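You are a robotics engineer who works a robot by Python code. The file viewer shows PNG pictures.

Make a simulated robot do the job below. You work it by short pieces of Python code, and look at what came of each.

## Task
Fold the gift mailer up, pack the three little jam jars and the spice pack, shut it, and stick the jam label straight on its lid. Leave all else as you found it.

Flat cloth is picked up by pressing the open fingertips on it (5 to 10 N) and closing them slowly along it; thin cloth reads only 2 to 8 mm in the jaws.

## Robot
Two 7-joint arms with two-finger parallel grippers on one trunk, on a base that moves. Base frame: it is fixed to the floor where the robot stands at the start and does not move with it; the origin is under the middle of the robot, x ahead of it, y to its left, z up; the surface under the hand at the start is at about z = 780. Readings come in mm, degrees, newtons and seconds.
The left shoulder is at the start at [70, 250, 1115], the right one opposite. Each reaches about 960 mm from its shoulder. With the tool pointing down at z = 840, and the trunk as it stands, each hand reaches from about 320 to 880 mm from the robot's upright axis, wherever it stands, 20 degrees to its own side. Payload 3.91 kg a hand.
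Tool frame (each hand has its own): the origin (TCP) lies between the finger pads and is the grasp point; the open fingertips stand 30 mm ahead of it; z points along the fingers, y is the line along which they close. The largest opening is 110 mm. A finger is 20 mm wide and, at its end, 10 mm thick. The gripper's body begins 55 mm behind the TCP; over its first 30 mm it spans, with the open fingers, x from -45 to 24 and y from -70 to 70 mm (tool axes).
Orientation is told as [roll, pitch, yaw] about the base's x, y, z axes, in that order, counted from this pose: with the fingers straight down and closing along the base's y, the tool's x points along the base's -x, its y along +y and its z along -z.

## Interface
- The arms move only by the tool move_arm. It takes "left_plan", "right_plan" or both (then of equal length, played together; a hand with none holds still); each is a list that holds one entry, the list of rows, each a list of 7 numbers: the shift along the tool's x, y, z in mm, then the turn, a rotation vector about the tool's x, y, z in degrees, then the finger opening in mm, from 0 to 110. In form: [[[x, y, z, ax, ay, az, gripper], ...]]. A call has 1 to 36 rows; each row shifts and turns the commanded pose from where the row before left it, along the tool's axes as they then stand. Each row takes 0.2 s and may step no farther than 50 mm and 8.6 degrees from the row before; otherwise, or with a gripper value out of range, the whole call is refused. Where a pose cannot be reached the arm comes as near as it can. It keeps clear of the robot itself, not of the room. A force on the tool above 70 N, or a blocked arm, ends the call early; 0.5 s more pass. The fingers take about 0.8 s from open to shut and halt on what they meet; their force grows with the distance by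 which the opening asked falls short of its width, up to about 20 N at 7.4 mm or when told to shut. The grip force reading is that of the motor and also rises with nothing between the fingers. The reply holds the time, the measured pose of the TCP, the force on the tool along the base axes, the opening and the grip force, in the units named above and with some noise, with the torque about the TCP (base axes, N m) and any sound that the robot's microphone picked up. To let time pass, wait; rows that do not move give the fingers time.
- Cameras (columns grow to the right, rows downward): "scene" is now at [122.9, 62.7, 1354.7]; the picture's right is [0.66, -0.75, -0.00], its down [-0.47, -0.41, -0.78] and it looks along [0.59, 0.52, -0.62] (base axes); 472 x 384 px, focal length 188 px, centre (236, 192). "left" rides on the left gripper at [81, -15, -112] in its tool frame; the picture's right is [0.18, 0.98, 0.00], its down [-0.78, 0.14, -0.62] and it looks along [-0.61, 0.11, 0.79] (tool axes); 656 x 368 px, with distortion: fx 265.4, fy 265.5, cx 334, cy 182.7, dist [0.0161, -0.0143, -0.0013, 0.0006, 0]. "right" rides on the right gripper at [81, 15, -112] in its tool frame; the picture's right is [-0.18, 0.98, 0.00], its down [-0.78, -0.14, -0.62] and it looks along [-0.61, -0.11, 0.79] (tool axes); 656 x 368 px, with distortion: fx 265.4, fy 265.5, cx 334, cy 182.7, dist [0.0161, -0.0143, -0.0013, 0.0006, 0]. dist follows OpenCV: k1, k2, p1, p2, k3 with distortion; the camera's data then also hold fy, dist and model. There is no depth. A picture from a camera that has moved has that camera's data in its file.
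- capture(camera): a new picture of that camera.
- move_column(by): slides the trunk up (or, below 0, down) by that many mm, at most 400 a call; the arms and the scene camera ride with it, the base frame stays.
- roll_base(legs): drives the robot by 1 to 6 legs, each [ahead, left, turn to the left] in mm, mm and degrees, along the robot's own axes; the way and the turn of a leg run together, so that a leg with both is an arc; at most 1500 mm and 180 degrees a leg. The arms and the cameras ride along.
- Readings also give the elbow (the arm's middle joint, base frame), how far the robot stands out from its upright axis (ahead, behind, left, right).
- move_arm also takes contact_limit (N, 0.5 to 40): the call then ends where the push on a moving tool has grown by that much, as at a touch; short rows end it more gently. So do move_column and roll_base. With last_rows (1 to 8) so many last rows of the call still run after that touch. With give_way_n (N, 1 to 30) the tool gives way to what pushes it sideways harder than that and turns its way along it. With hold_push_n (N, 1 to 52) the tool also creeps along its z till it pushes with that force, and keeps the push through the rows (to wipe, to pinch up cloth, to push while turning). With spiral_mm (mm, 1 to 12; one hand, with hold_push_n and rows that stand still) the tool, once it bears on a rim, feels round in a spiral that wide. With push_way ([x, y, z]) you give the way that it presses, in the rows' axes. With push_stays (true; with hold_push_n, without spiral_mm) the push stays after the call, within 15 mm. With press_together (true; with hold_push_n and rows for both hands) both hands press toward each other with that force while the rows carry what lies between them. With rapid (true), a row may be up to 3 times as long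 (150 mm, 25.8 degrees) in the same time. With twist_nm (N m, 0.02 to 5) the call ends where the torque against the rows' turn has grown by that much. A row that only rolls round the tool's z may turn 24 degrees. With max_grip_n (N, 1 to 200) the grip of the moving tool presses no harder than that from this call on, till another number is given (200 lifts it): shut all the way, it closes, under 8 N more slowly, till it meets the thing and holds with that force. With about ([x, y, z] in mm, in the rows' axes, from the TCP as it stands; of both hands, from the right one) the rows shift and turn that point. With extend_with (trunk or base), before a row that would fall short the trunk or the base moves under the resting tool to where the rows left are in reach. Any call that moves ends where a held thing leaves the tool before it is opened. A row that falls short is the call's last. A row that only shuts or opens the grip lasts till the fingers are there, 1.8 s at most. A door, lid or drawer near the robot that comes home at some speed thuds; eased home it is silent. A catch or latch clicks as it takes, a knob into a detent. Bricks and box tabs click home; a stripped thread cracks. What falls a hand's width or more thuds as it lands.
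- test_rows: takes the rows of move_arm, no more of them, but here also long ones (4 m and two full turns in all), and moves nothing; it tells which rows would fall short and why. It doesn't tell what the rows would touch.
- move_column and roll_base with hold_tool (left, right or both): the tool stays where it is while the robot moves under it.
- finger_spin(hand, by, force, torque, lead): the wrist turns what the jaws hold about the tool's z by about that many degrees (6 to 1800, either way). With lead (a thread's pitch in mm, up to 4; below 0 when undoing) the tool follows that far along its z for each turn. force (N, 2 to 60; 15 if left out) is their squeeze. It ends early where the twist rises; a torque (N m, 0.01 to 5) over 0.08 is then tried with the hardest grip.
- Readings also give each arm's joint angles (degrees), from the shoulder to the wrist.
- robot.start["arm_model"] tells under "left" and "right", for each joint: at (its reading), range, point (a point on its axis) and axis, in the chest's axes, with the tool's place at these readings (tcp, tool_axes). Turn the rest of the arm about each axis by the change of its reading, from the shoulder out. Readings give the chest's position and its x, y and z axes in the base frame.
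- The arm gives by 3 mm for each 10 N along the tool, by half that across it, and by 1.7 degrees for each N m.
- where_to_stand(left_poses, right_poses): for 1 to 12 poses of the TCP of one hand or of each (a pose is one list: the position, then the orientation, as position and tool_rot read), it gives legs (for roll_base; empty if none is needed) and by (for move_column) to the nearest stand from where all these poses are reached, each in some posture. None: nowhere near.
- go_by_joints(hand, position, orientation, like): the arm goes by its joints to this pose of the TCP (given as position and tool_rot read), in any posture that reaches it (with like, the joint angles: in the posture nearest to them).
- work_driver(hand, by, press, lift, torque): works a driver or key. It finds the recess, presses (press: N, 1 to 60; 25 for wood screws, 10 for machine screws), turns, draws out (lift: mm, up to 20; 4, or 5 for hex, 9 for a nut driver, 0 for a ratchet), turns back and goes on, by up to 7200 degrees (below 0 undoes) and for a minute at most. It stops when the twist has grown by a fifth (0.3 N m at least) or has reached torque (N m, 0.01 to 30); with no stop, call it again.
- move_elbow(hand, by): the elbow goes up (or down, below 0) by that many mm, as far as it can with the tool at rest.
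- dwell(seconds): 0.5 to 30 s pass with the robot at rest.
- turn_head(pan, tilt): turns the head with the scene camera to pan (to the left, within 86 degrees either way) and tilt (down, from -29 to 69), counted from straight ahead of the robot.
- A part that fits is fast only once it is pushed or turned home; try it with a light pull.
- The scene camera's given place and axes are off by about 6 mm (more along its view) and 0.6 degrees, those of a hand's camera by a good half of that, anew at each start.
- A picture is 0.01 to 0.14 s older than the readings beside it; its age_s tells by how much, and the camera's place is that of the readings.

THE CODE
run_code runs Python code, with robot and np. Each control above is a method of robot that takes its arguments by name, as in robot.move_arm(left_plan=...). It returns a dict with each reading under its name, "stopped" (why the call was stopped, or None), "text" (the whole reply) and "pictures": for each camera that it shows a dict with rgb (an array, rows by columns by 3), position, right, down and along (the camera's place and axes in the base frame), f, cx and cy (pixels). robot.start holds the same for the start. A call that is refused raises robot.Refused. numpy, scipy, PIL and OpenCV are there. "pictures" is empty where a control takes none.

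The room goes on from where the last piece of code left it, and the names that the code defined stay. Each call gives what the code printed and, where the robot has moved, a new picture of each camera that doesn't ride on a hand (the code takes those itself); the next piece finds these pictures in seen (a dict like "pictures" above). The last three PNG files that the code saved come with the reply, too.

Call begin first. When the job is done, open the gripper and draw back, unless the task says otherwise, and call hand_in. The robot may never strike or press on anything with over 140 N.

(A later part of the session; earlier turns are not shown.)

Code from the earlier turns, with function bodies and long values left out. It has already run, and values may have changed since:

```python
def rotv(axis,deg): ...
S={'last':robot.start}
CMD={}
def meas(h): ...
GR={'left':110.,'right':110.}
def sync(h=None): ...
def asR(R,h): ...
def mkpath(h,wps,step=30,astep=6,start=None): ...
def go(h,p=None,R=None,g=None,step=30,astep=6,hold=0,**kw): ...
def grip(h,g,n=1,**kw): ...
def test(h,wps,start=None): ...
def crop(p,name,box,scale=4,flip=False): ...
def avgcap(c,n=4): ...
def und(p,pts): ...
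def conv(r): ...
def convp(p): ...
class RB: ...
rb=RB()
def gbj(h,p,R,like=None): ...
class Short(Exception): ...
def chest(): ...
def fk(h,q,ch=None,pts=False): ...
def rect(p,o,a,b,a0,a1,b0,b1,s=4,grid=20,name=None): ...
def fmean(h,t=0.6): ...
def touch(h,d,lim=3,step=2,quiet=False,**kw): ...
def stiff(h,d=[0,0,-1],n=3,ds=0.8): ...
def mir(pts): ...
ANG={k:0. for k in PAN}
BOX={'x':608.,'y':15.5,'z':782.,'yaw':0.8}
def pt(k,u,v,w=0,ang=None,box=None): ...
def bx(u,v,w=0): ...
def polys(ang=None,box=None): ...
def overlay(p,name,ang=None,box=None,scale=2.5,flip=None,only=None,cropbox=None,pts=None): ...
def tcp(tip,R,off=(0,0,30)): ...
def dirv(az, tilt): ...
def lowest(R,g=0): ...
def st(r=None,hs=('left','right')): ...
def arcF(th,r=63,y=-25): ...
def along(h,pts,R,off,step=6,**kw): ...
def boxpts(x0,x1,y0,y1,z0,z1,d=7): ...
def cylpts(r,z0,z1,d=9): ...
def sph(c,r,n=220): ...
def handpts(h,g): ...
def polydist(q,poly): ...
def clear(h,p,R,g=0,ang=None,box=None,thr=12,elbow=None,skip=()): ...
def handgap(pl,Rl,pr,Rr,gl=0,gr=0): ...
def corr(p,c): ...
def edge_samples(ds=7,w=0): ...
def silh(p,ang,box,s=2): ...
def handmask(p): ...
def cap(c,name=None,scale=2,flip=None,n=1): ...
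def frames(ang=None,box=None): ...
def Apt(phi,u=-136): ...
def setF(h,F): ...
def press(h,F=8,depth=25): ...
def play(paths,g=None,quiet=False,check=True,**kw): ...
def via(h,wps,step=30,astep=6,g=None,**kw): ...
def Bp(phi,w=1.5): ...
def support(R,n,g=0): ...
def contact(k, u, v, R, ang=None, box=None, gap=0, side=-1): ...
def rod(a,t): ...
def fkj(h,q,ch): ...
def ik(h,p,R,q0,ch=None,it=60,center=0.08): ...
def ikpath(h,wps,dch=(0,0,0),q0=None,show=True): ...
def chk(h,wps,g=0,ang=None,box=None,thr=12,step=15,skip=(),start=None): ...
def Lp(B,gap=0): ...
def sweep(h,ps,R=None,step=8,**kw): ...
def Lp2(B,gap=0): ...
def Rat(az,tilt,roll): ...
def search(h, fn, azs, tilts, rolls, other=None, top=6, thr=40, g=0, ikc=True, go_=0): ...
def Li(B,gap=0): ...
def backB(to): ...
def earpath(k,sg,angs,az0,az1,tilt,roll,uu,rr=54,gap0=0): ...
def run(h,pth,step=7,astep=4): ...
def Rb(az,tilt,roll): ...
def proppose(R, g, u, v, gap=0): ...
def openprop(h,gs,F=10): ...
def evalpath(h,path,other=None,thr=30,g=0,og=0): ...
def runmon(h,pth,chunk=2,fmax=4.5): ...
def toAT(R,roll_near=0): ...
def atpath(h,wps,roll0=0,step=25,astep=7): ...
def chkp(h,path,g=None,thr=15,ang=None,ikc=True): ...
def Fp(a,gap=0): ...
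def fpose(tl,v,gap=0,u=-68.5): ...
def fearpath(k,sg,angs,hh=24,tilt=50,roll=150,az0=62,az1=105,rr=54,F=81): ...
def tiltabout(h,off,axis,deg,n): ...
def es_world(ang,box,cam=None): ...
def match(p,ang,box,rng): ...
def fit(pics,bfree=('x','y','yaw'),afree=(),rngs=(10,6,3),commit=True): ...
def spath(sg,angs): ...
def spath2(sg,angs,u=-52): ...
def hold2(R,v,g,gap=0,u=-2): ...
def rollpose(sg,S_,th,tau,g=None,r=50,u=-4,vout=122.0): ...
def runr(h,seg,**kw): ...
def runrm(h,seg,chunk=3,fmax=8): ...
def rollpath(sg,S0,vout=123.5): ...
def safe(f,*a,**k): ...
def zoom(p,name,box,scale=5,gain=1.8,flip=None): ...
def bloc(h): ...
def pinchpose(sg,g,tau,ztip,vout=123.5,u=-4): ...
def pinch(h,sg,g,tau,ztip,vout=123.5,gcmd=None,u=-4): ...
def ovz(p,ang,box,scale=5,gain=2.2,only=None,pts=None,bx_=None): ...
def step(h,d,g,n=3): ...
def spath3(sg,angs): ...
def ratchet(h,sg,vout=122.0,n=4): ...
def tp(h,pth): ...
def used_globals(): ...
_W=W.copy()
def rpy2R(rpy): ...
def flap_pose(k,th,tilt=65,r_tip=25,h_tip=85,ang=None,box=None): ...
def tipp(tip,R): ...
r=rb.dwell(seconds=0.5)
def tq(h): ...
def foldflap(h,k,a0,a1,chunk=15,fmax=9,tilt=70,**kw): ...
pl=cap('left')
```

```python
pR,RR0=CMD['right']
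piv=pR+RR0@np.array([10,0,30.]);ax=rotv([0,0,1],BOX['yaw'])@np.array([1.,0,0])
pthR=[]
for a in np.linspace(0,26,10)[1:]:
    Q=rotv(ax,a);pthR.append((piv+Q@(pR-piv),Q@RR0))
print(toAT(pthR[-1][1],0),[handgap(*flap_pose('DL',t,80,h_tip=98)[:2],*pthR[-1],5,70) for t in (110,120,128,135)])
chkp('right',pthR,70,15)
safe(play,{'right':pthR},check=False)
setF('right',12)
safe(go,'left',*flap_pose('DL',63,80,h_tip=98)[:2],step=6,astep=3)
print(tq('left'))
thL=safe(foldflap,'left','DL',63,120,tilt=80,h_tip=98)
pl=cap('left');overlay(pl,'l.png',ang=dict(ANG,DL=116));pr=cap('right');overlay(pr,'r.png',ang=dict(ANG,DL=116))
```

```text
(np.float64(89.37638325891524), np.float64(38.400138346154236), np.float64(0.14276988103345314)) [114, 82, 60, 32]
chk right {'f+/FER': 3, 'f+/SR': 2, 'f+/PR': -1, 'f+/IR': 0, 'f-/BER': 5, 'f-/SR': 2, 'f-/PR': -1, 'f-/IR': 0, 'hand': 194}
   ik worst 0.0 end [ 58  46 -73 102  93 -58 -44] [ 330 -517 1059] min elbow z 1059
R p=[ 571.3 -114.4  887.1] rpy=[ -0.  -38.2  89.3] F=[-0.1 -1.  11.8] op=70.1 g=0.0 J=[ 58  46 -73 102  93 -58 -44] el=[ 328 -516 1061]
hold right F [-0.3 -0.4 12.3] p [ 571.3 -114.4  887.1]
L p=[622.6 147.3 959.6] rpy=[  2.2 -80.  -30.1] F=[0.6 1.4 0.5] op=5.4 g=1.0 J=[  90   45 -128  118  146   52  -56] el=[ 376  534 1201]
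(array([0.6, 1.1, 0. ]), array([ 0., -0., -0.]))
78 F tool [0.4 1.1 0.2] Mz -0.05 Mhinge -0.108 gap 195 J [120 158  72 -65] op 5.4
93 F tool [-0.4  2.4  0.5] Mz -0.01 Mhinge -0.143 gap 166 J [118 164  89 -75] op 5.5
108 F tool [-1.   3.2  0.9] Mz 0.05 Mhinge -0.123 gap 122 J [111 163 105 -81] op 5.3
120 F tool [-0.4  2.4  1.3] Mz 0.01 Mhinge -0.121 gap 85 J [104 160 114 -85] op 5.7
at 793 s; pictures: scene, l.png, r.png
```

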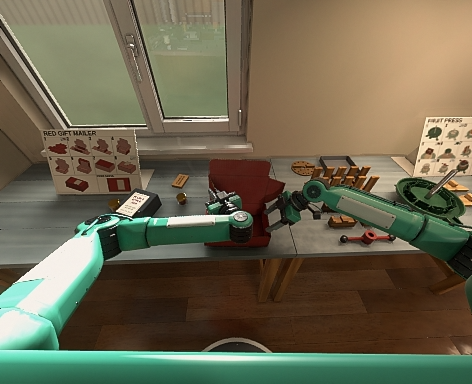

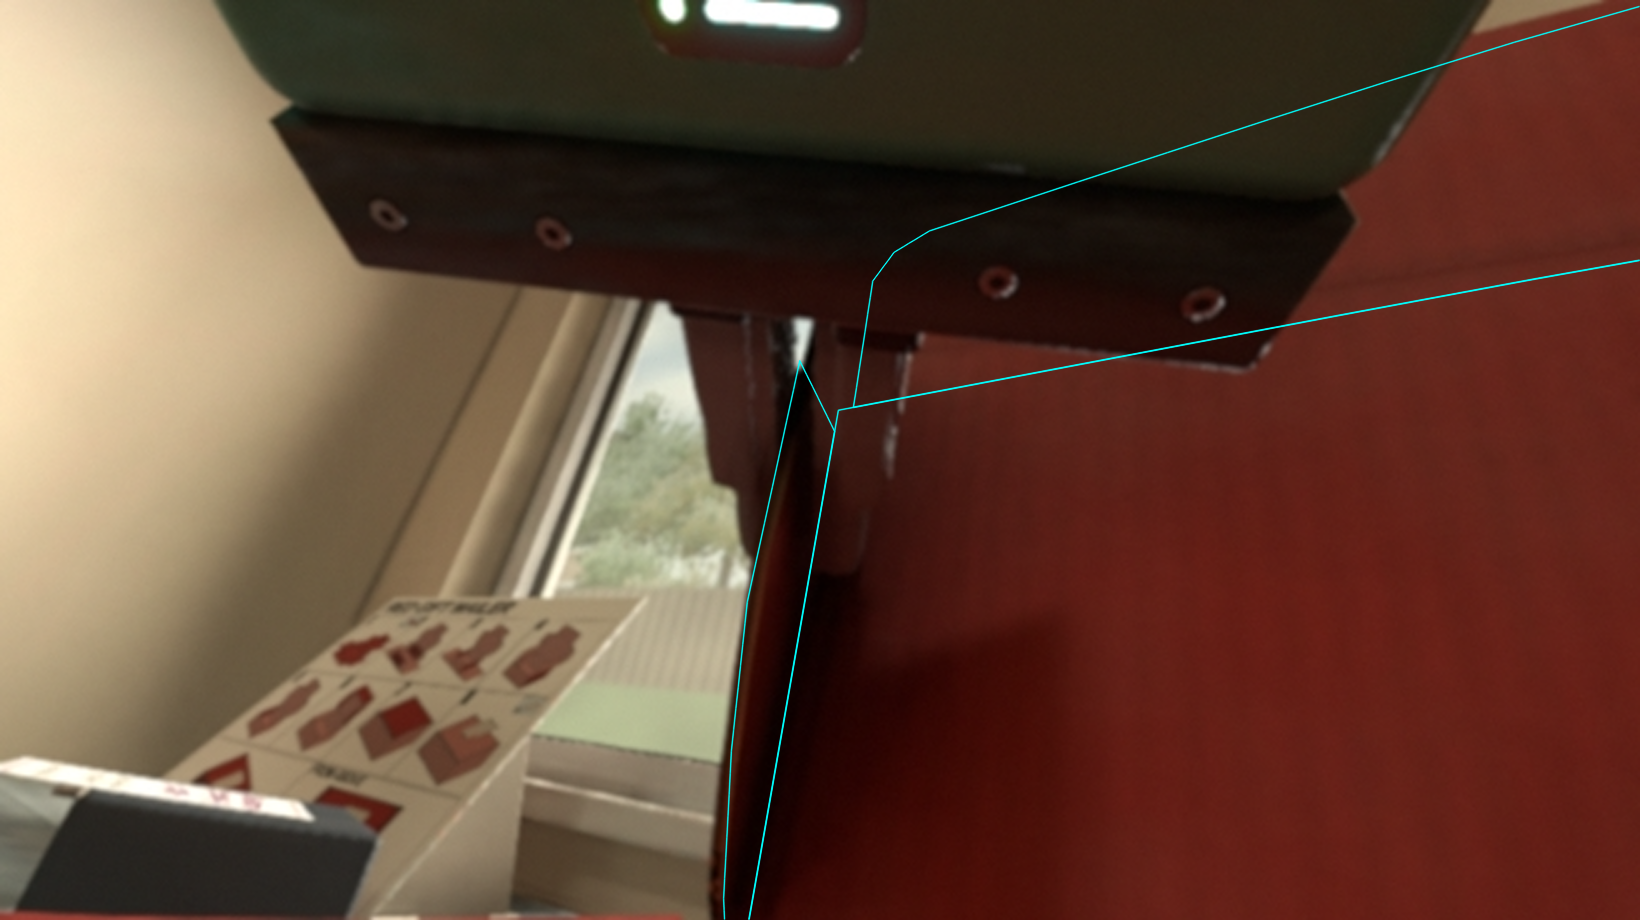

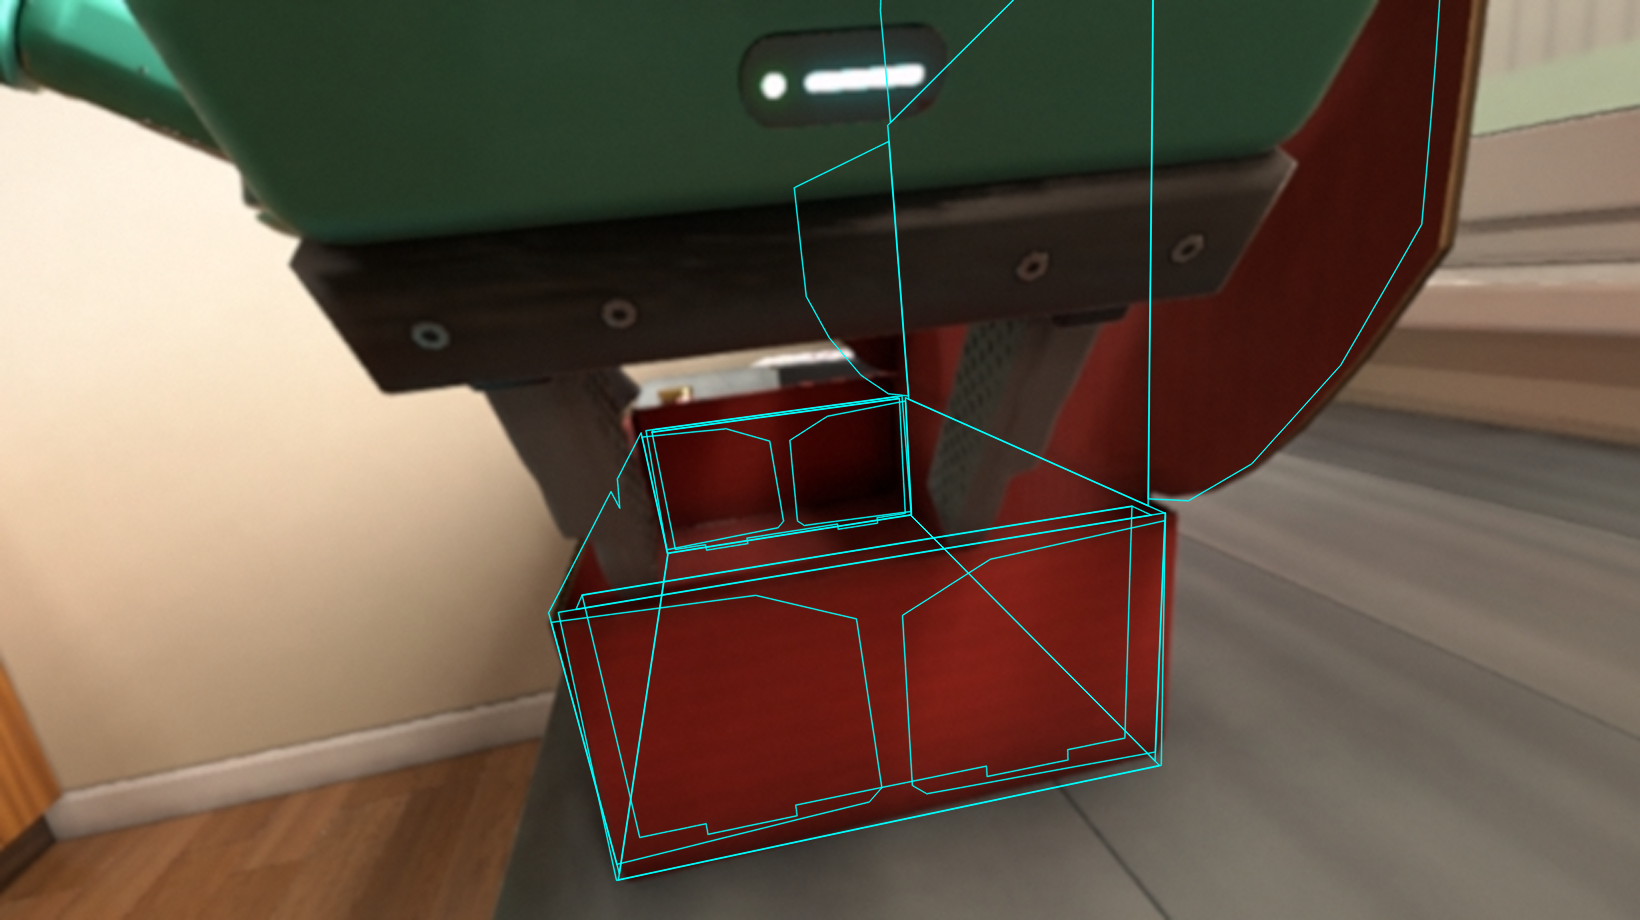

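```python
thL=safe(foldflap,'left','DL',120,134,tilt=80,h_tip=98,chunk=7)
rb.dwell(seconds=1.0)
ps=cap('scene');pl=cap('left');overlay(pl,'l0.png',ang=dict(ANG,DL=130))
safe(foldflap,'left','DL',thL,96,tilt=80,h_tip=98,chunk=13)
safe(go,'left',None,None,g=24,hold=2,quiet=True)
p_,R_=CMD['left']
safe(go,'left',p_-50*R_[:,2]+[0,0,5],step=10)
ANG['DL']=95
pl=cap('left',n=2);pr=cap('right',n=2);ps=cap('scene',n=2)
fit([pl,pr,ps],('x','y','yaw'),('lid','DL','DR','T'))
overlay(pl,'l.png');overlay(pr,'r.png')
```

```text
127 F tool [-0.   0.7  0.6] Mz -0.02 Mhinge -0.059 gap 66 J [ 99 149 115 -93] op 5.2
134 F tool [-0.2  1.2  1.1] Mz -0.04 Mhinge -0.106 gap 39 J [  94  138  115 -100] op 5.2
121 F tool [-0.6  1.7  0.5] Mz 0.0 Mhinge -0.096 gap 81 J [ 104  136  102 -106] op 5.3
108 F tool [0.2 1.  0.3] Mz 0.01 Mhinge -0.044 gap 122 J [ 112  140   89 -109] op 5.0
96 F tool [ 0.1  0.9 -0.3] Mz 0.04 Mhinge -0.01 gap 161 J [ 116  147   77 -109] op 5.2
L p=[568.  112.8 972.6] rpy=[  1.1 -80.    4.5] F=[-0.1  0.5  0.5] op=24.3 g=0.0 J=[  29   28  -61  124  144   83 -111] el=[264 429 896]
fit n [54, 152, 163] med 0.48 {'x': 588.2, 'y': 12.2, 'yaw': 1.6} {'lid': (-1.7, 15), 'DL': (93.5, 33), 'DR': (2.4, 24), 'T': (0.2, 77)}
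at 805 s; pictures: scene, l0.png, l.png, r.png
```

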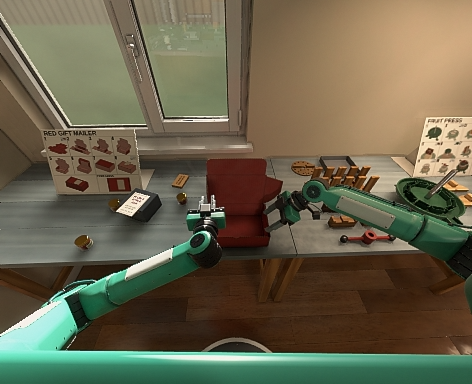

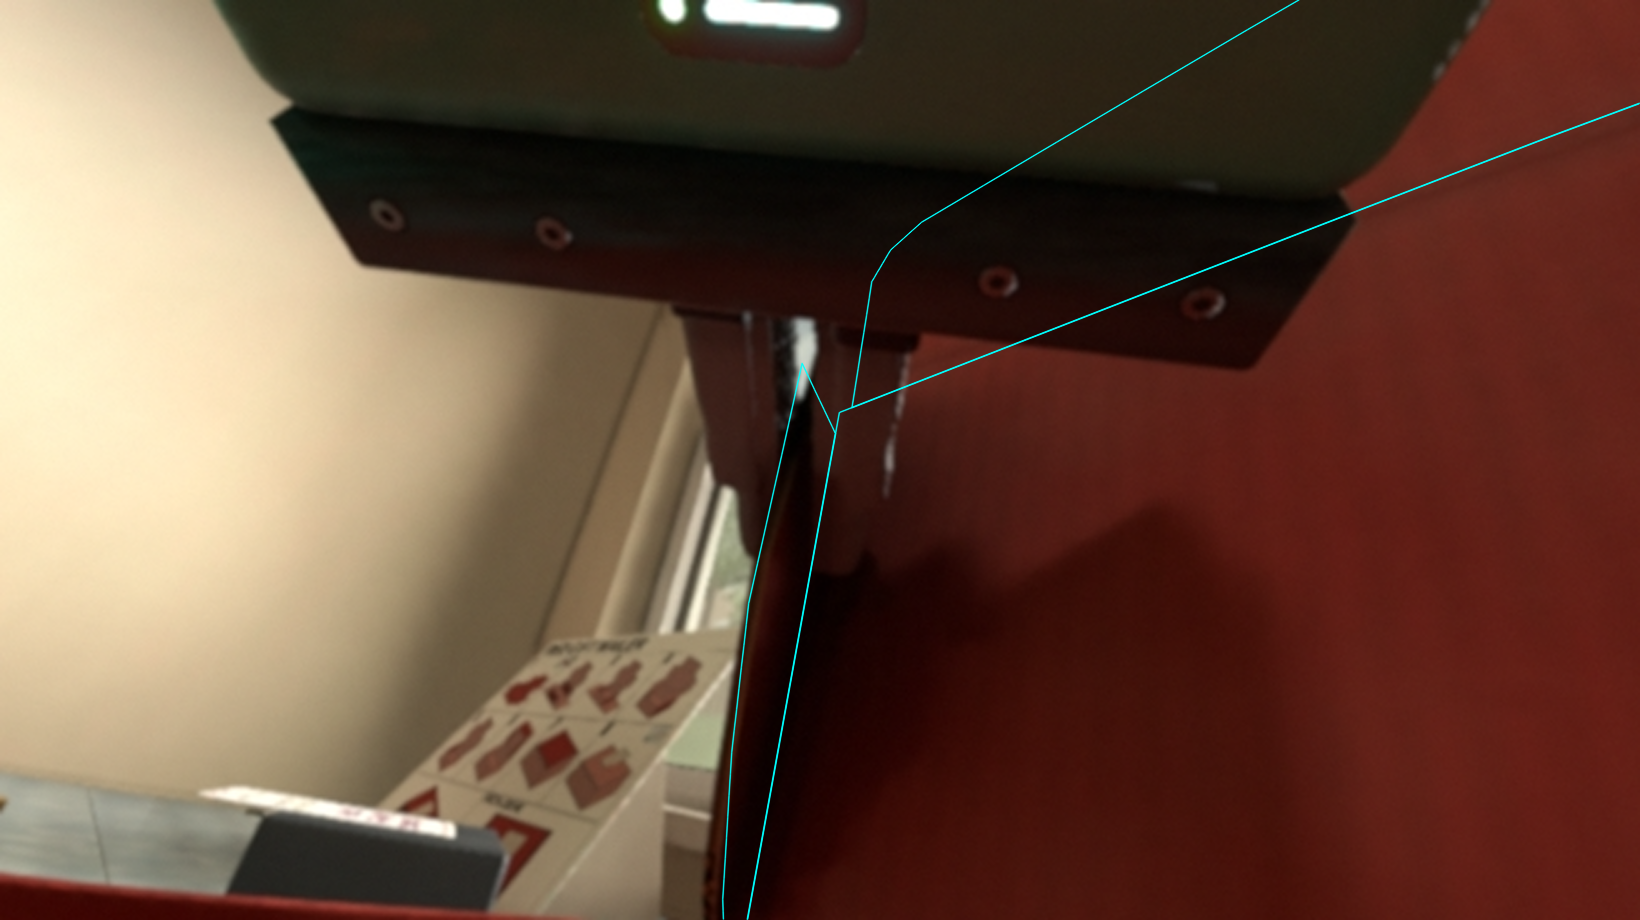

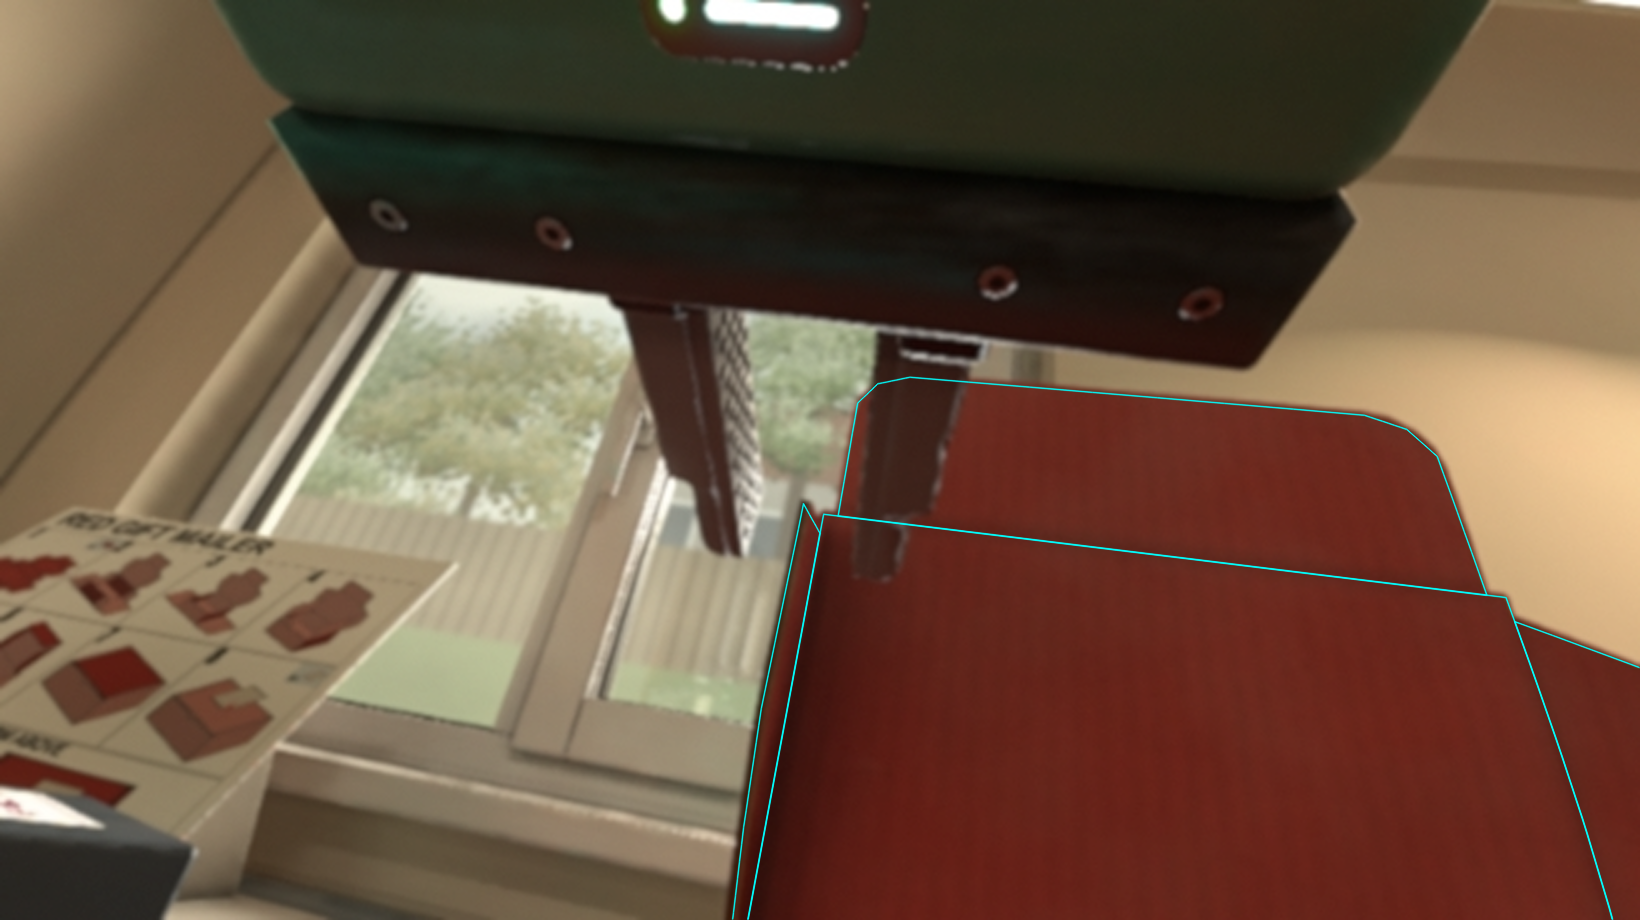

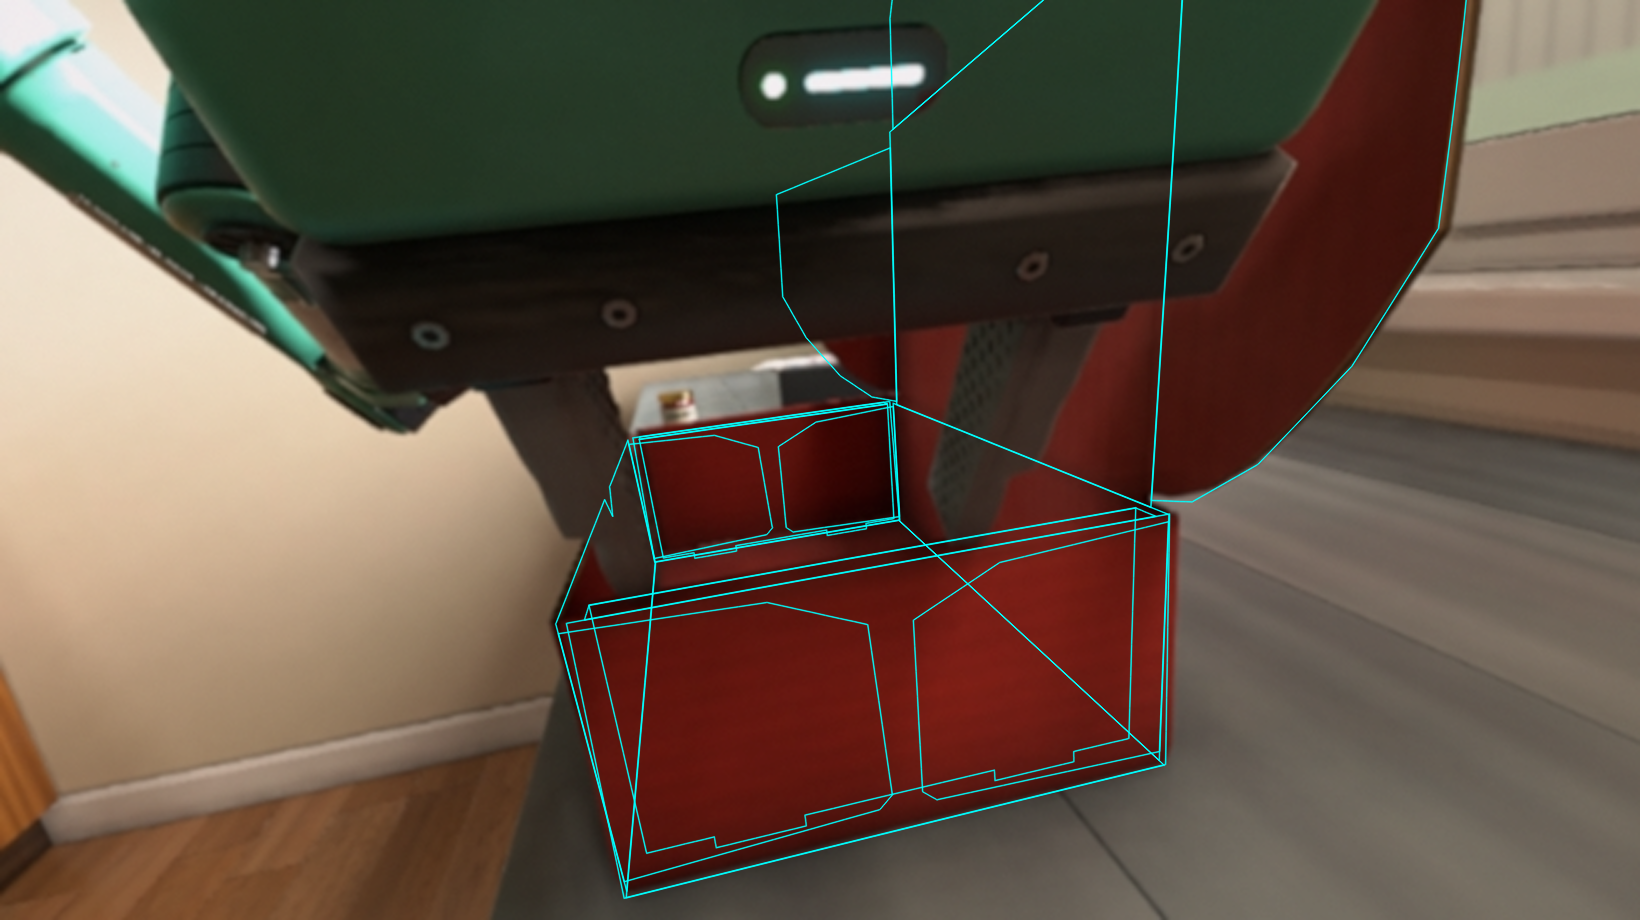

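```python
sync('left')
RhL=Rb(-90,36,0)
def edge_tcp(pt_,R): return np.array(pt_,float)-R@np.array([10,0,30.])
hovL=edge_tcp(bx(-38,115,100),RhL)
pthL=atpath('left',[([545,170,990],(0,80,0)),([580,260,1000],(-50,78,0)),([590,240,990],(-90,70,0)),(hovL+[0,20,40],toAT(RhL,0)),(hovL,None)],roll0=0,step=20,astep=5)
print(len(pthL),tp('left',pthL[:36]))
chkp('left',pthL,55,20)
```

```text
34 every row is in reach
chk left {'f-/DL': 18, 'hand': 179, 'f+/DL': 16}
   ik worst 0.9 end [ 62  49 -76 109  91 -58 -37] [ 326  547 1086] min elbow z 902
at 805 s; pictures: scene
```

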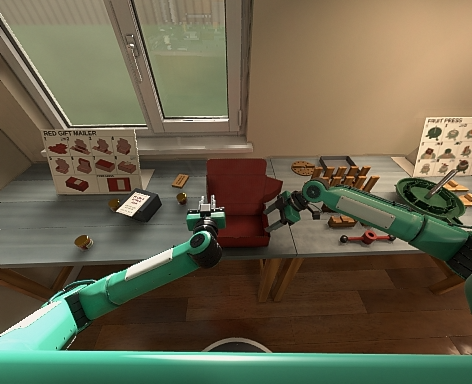

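```python
safe(play,{'left':pthL},{'left':50})
sync('left')
safe(go,'right',CMD['right'][0]+[0,0,8],quiet=True,check=False);sync('right')
safe(go,'right',CMD['right'][0]+[-10,-50,50],quiet=True)
pl=cap('left',n=2);pr=cap('right',n=2);ps=cap('scene',n=2)
fit([pl,pr,ps],('x','y','yaw'),('lid','DL','DR','T'))
RhL=Rb(-90,36,0)
safe(go,'left',edge_tcp(bx(-32,114,88),RhL),RhL,step=10)
press('left',12,depth=18)
pF,RF,_=flap_pose('DR',ANG['DR'],62,h_tip=88)
pthR=atpath('right',[([590,-260,990],(90,55,0)),(pF-75*RF[:,2],toAT(RF,0))],roll0=0)
chkp('right',pthR,50,20)
safe(play,{'right':pthR},{'right':40})
pl=cap('left',n=2);pr=cap('right',n=2);ps=cap('scene',n=2)
fit([pl,pr,ps],('x','y','yaw'),('lid','DL','DR','T'))
overlay(pl,'l.png');overlay(pr,'r.png')
```

```text
L p=[545.3 135.  912.2] rpy=[  0.4 -36.3 -88.9] F=[ 0.5  0.2 -0.2] op=50.2 g=0.1 J=[ 66  50 -81 109  93 -55 -37] el=[ 330  552 1100]
fit n [89, 205, 312] med 0.71 {'x': 588.0, 'y': 14.5, 'yaw': 1.4} {'lid': (-3.0, 16), 'DL': (94.1, 39), 'DR': (2.4, 43), 'T': (4.2, 42)}
L p=[552.2 137.7 900.1] rpy=[ -0.2 -35.6 -88.7] F=[ 0.1 -0.2 -0.2] op=50.2 g=0.0 J=[ 65  49 -81 107  93 -55 -39] el=[ 335  547 1096]
STOPPED: stopped in row 8 (left hand): the force on the tool changed by as much as was asked; the c
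surface z 855.0
hold left F [-0.1 -1.5  2.5] p [553.9 137.  870.3]
chk right {'hand': 279}
   ik worst 0.0 end [ 57  46 -55  78 124 -73 -69] [ 334 -516 1060] min elbow z 1060
R p=[ 676.9 -211.9  994.3] rpy=[  9.1 -61.5  80.8] F=[-0.2  0.3  0.5] op=39.9 g=0.1 J=[ 60  47 -59  78 127 -71 -70] el=[ 336 -518 1072]
fit n [79, 135, 288] med 0.66 {'x': 585.8, 'y': 28.0, 'yaw': 1.0} {'lid': (-0.1, 41), 'DL': (94.9, 22), 'DR': (6.7, 52), 'T': (-0.3, 46)}
at 825 s; pictures: scene, l.png, r.png
```

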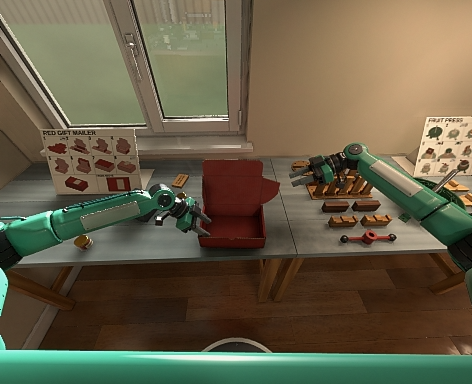

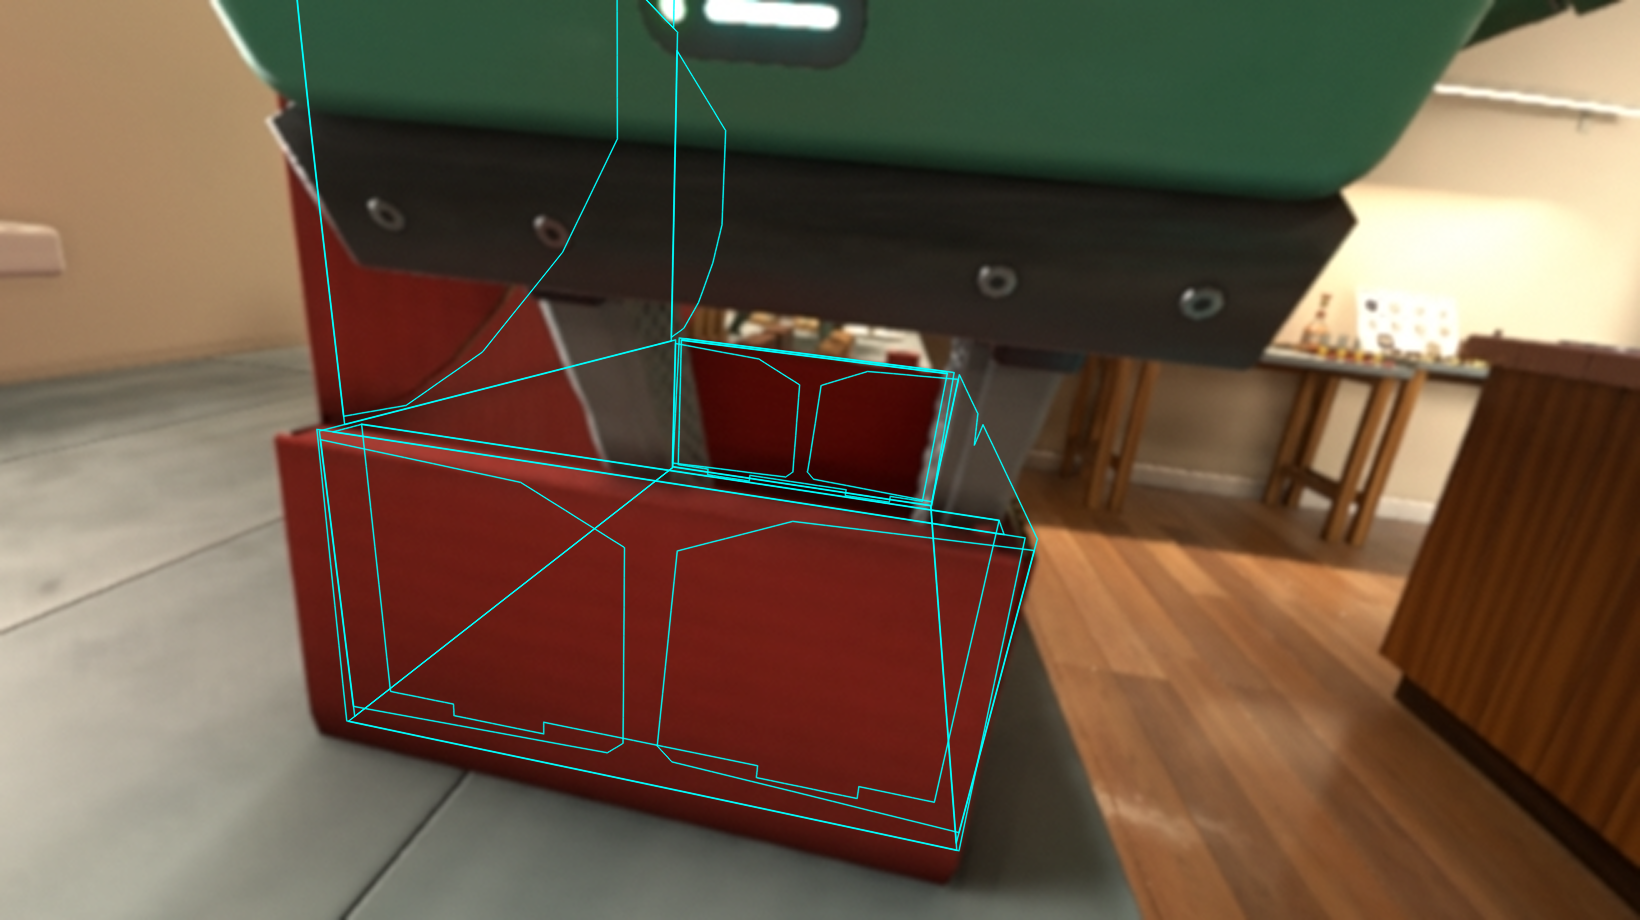

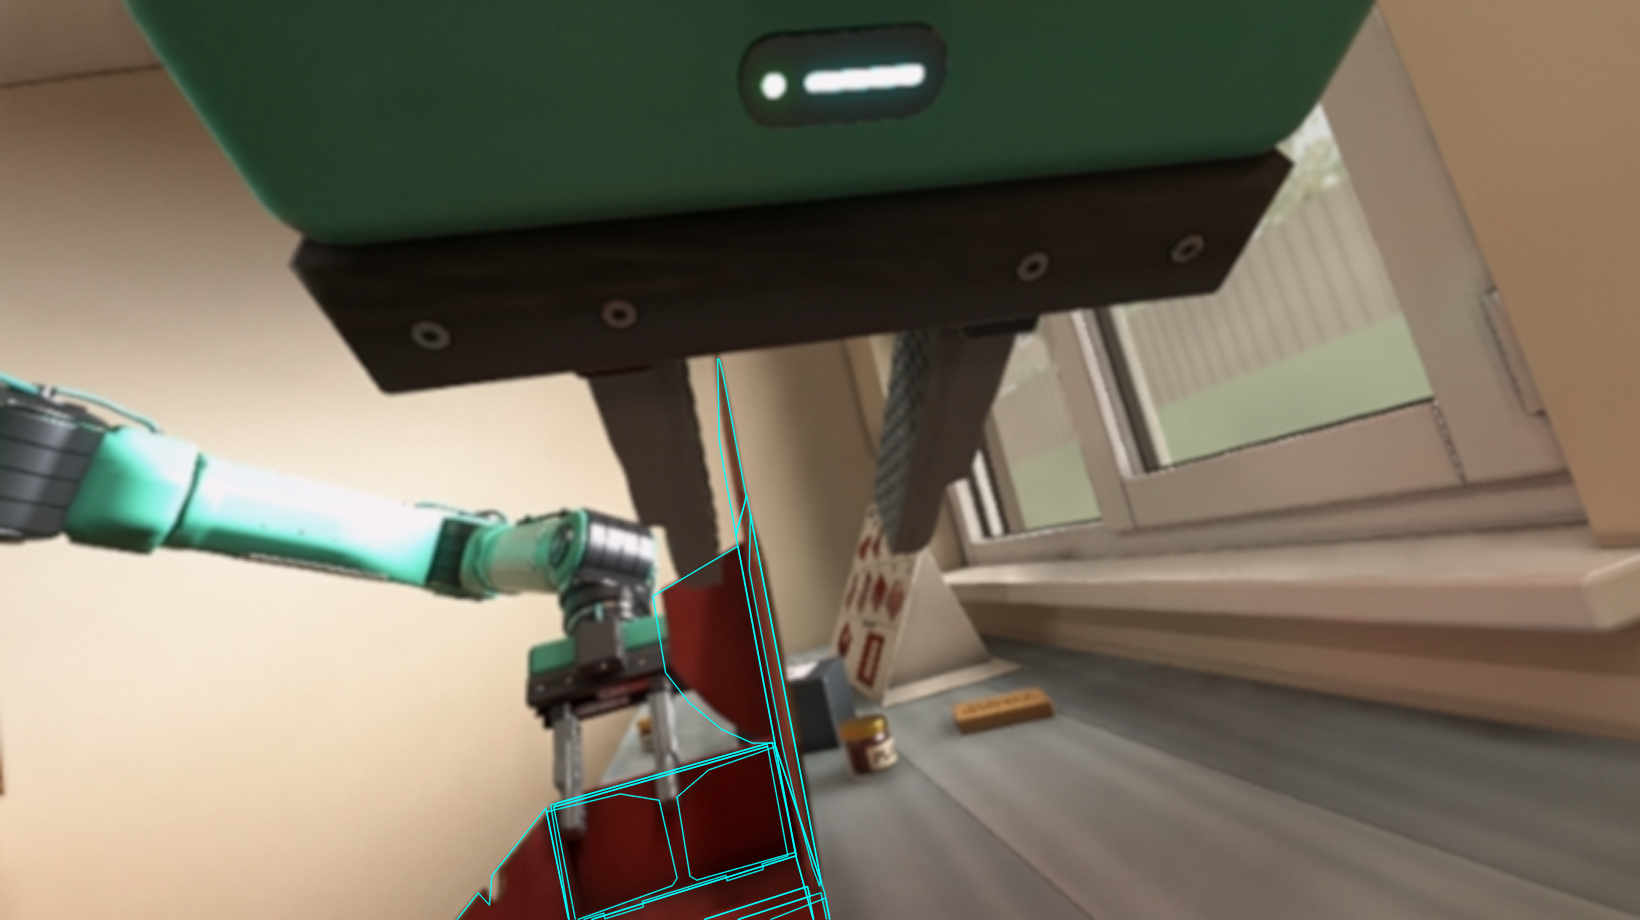

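```python
sync('left');p_,R_=CMD['left']
safe(go,'left',p_-22*R_[:,2]+[0,0,16],step=6)
sync('left')
safe(go,'left',CMD['left'][0]+[0,35,25],Rb(-90,15,0),step=15)
BOX.update(y=32)
pl=cap('left',n=2);pr=cap('right',n=2);ps=cap('scene',n=2)
fit([pl,pr,ps],('x','y','yaw'),('lid','DL','DR','T'),rngs=(14,8,3))
overlay(pl,'l.png');overlay(pr,'r.png')
```

```text
L p=[551.8 149.8 900.1] rpy=[ -0.1 -35.7 -88.3] F=[0.5 0.2 1.1] op=50.3 g=0.0 J=[ 64  50 -80 107  93 -56 -40] el=[ 324  555 1096]
L p=[553.9 186.5 924.8] rpy=[  0.2 -15.  -89.3] F=[ 0.5 -0.2 -0.5] op=50.3 g=0.1 J=[ 75  49 -86 110  85 -73 -30] el=[ 348  548 1136]
fit n [115, 169, 361] med 0.72 {'x': 586.3, 'y': 33.4, 'yaw': 0.5} {'lid': (-1.0, 59), 'DL': (98.8, 59), 'DR': (6.6, 49), 'T': (2.6, 40)}
at 828 s; pictures: scene, l.png, r.png
```

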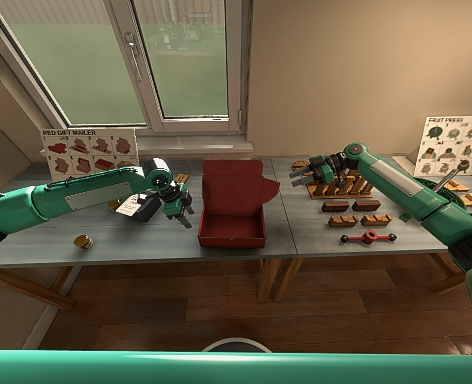

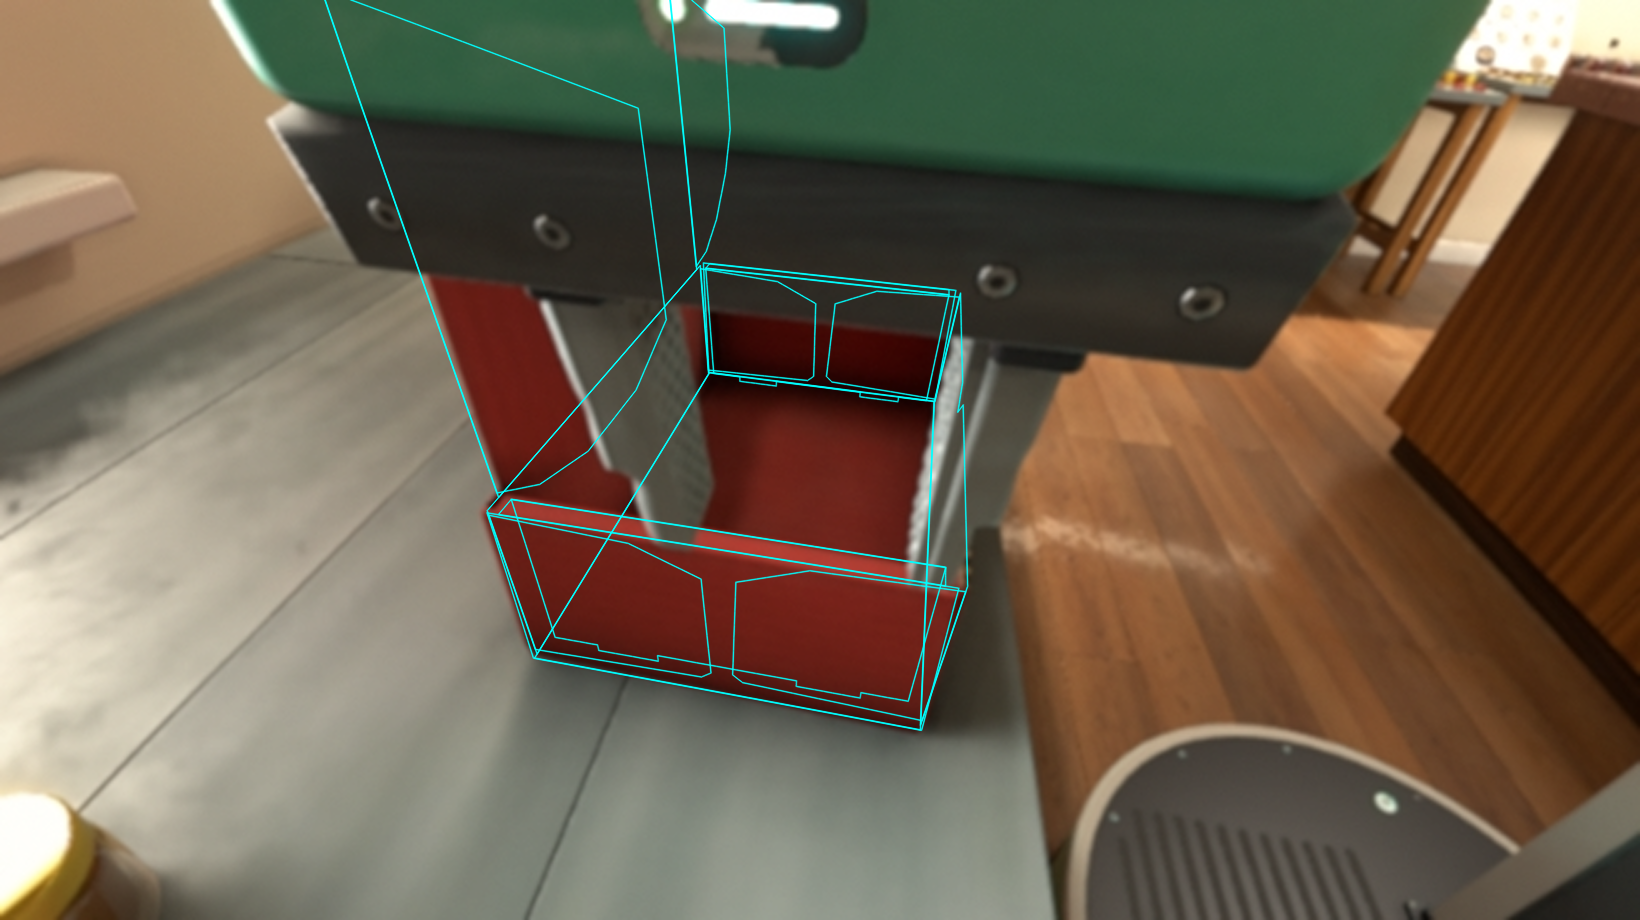

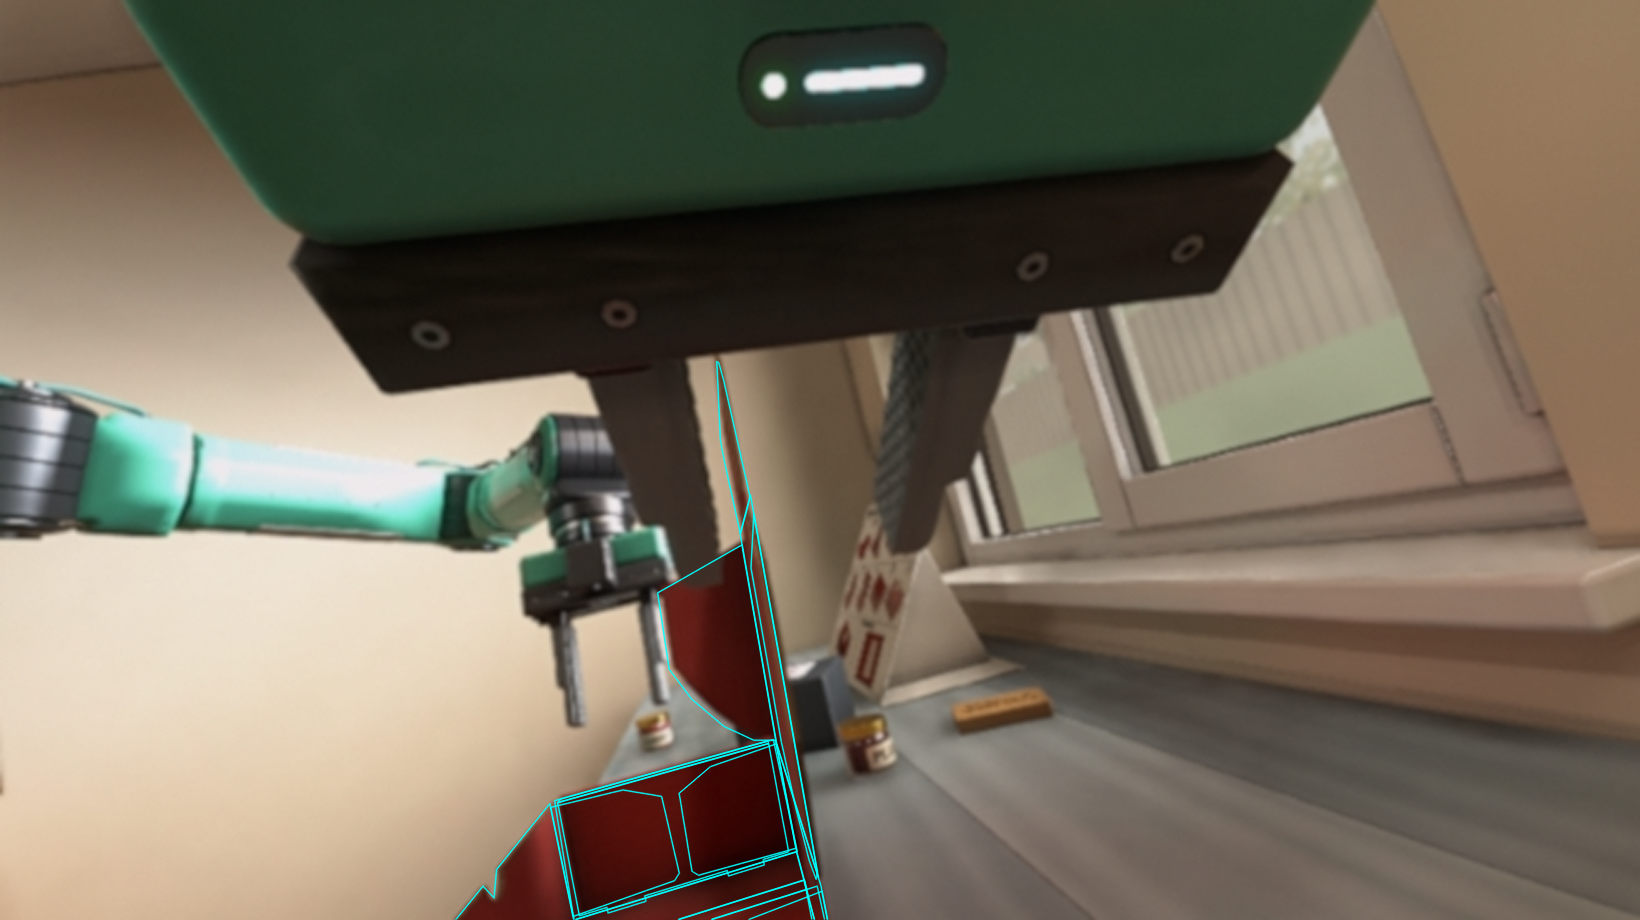

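```python
sync()
RhL=Rb(-90,27,0)
tgt=edge_tcp(bx(-34,118,84),RhL)
print(clear('left',tgt-[0,0,7],RhL,46,thr=20))
safe(go,'left',tgt+[0,8,14],RhL,g=46,step=10,quiet=True)
safe(go,'left',tgt,RhL,step=6)
p_,f_,hit_=touch('left',[0,0,-12],lim=2.5,step=1.5)
print('edge z',p_[2]+lowest(RhL,46))
if hit_:
    safe(go,'left',CMD['left'][0]+[0,0,-3],quiet=True,check=False);print(fmean('left'))
pl=cap('left');overlay(pl,'l.png',only=['PL','IL','SL'])
```

```text
{'f+/FEL': 12, 'f+/BEL': 17, 'f+/SL': 0, 'f+/PL': -1, 'f+/IL': 2, 'f-/F': 11, 'f-/FEL': 3, 'f-/SL': 0, 'f-/PL': -1, 'f-/IL': 2, 'body/DL': 19}
L p=[550.3 155.1 896.5] rpy=[ -0.2 -26.8 -89.2] F=[ 0.2  0.4 -0.4] op=46.2 g=0.0 J=[ 68  49 -83 108  88 -62 -34] el=[ 339  548 1109]
STOPPED: stopped in row 7 (left hand): the force on the tool changed by as much as was asked; the c
touch left [549.3 154.3 890.1] F [ 0.   0.  -0.1] hit
edge z 858.8298992769535
(array([-0.7, -1.3,  5.6]), array([549.3, 154.5, 889.8]))
at 833 s; pictures: scene, l.png
```

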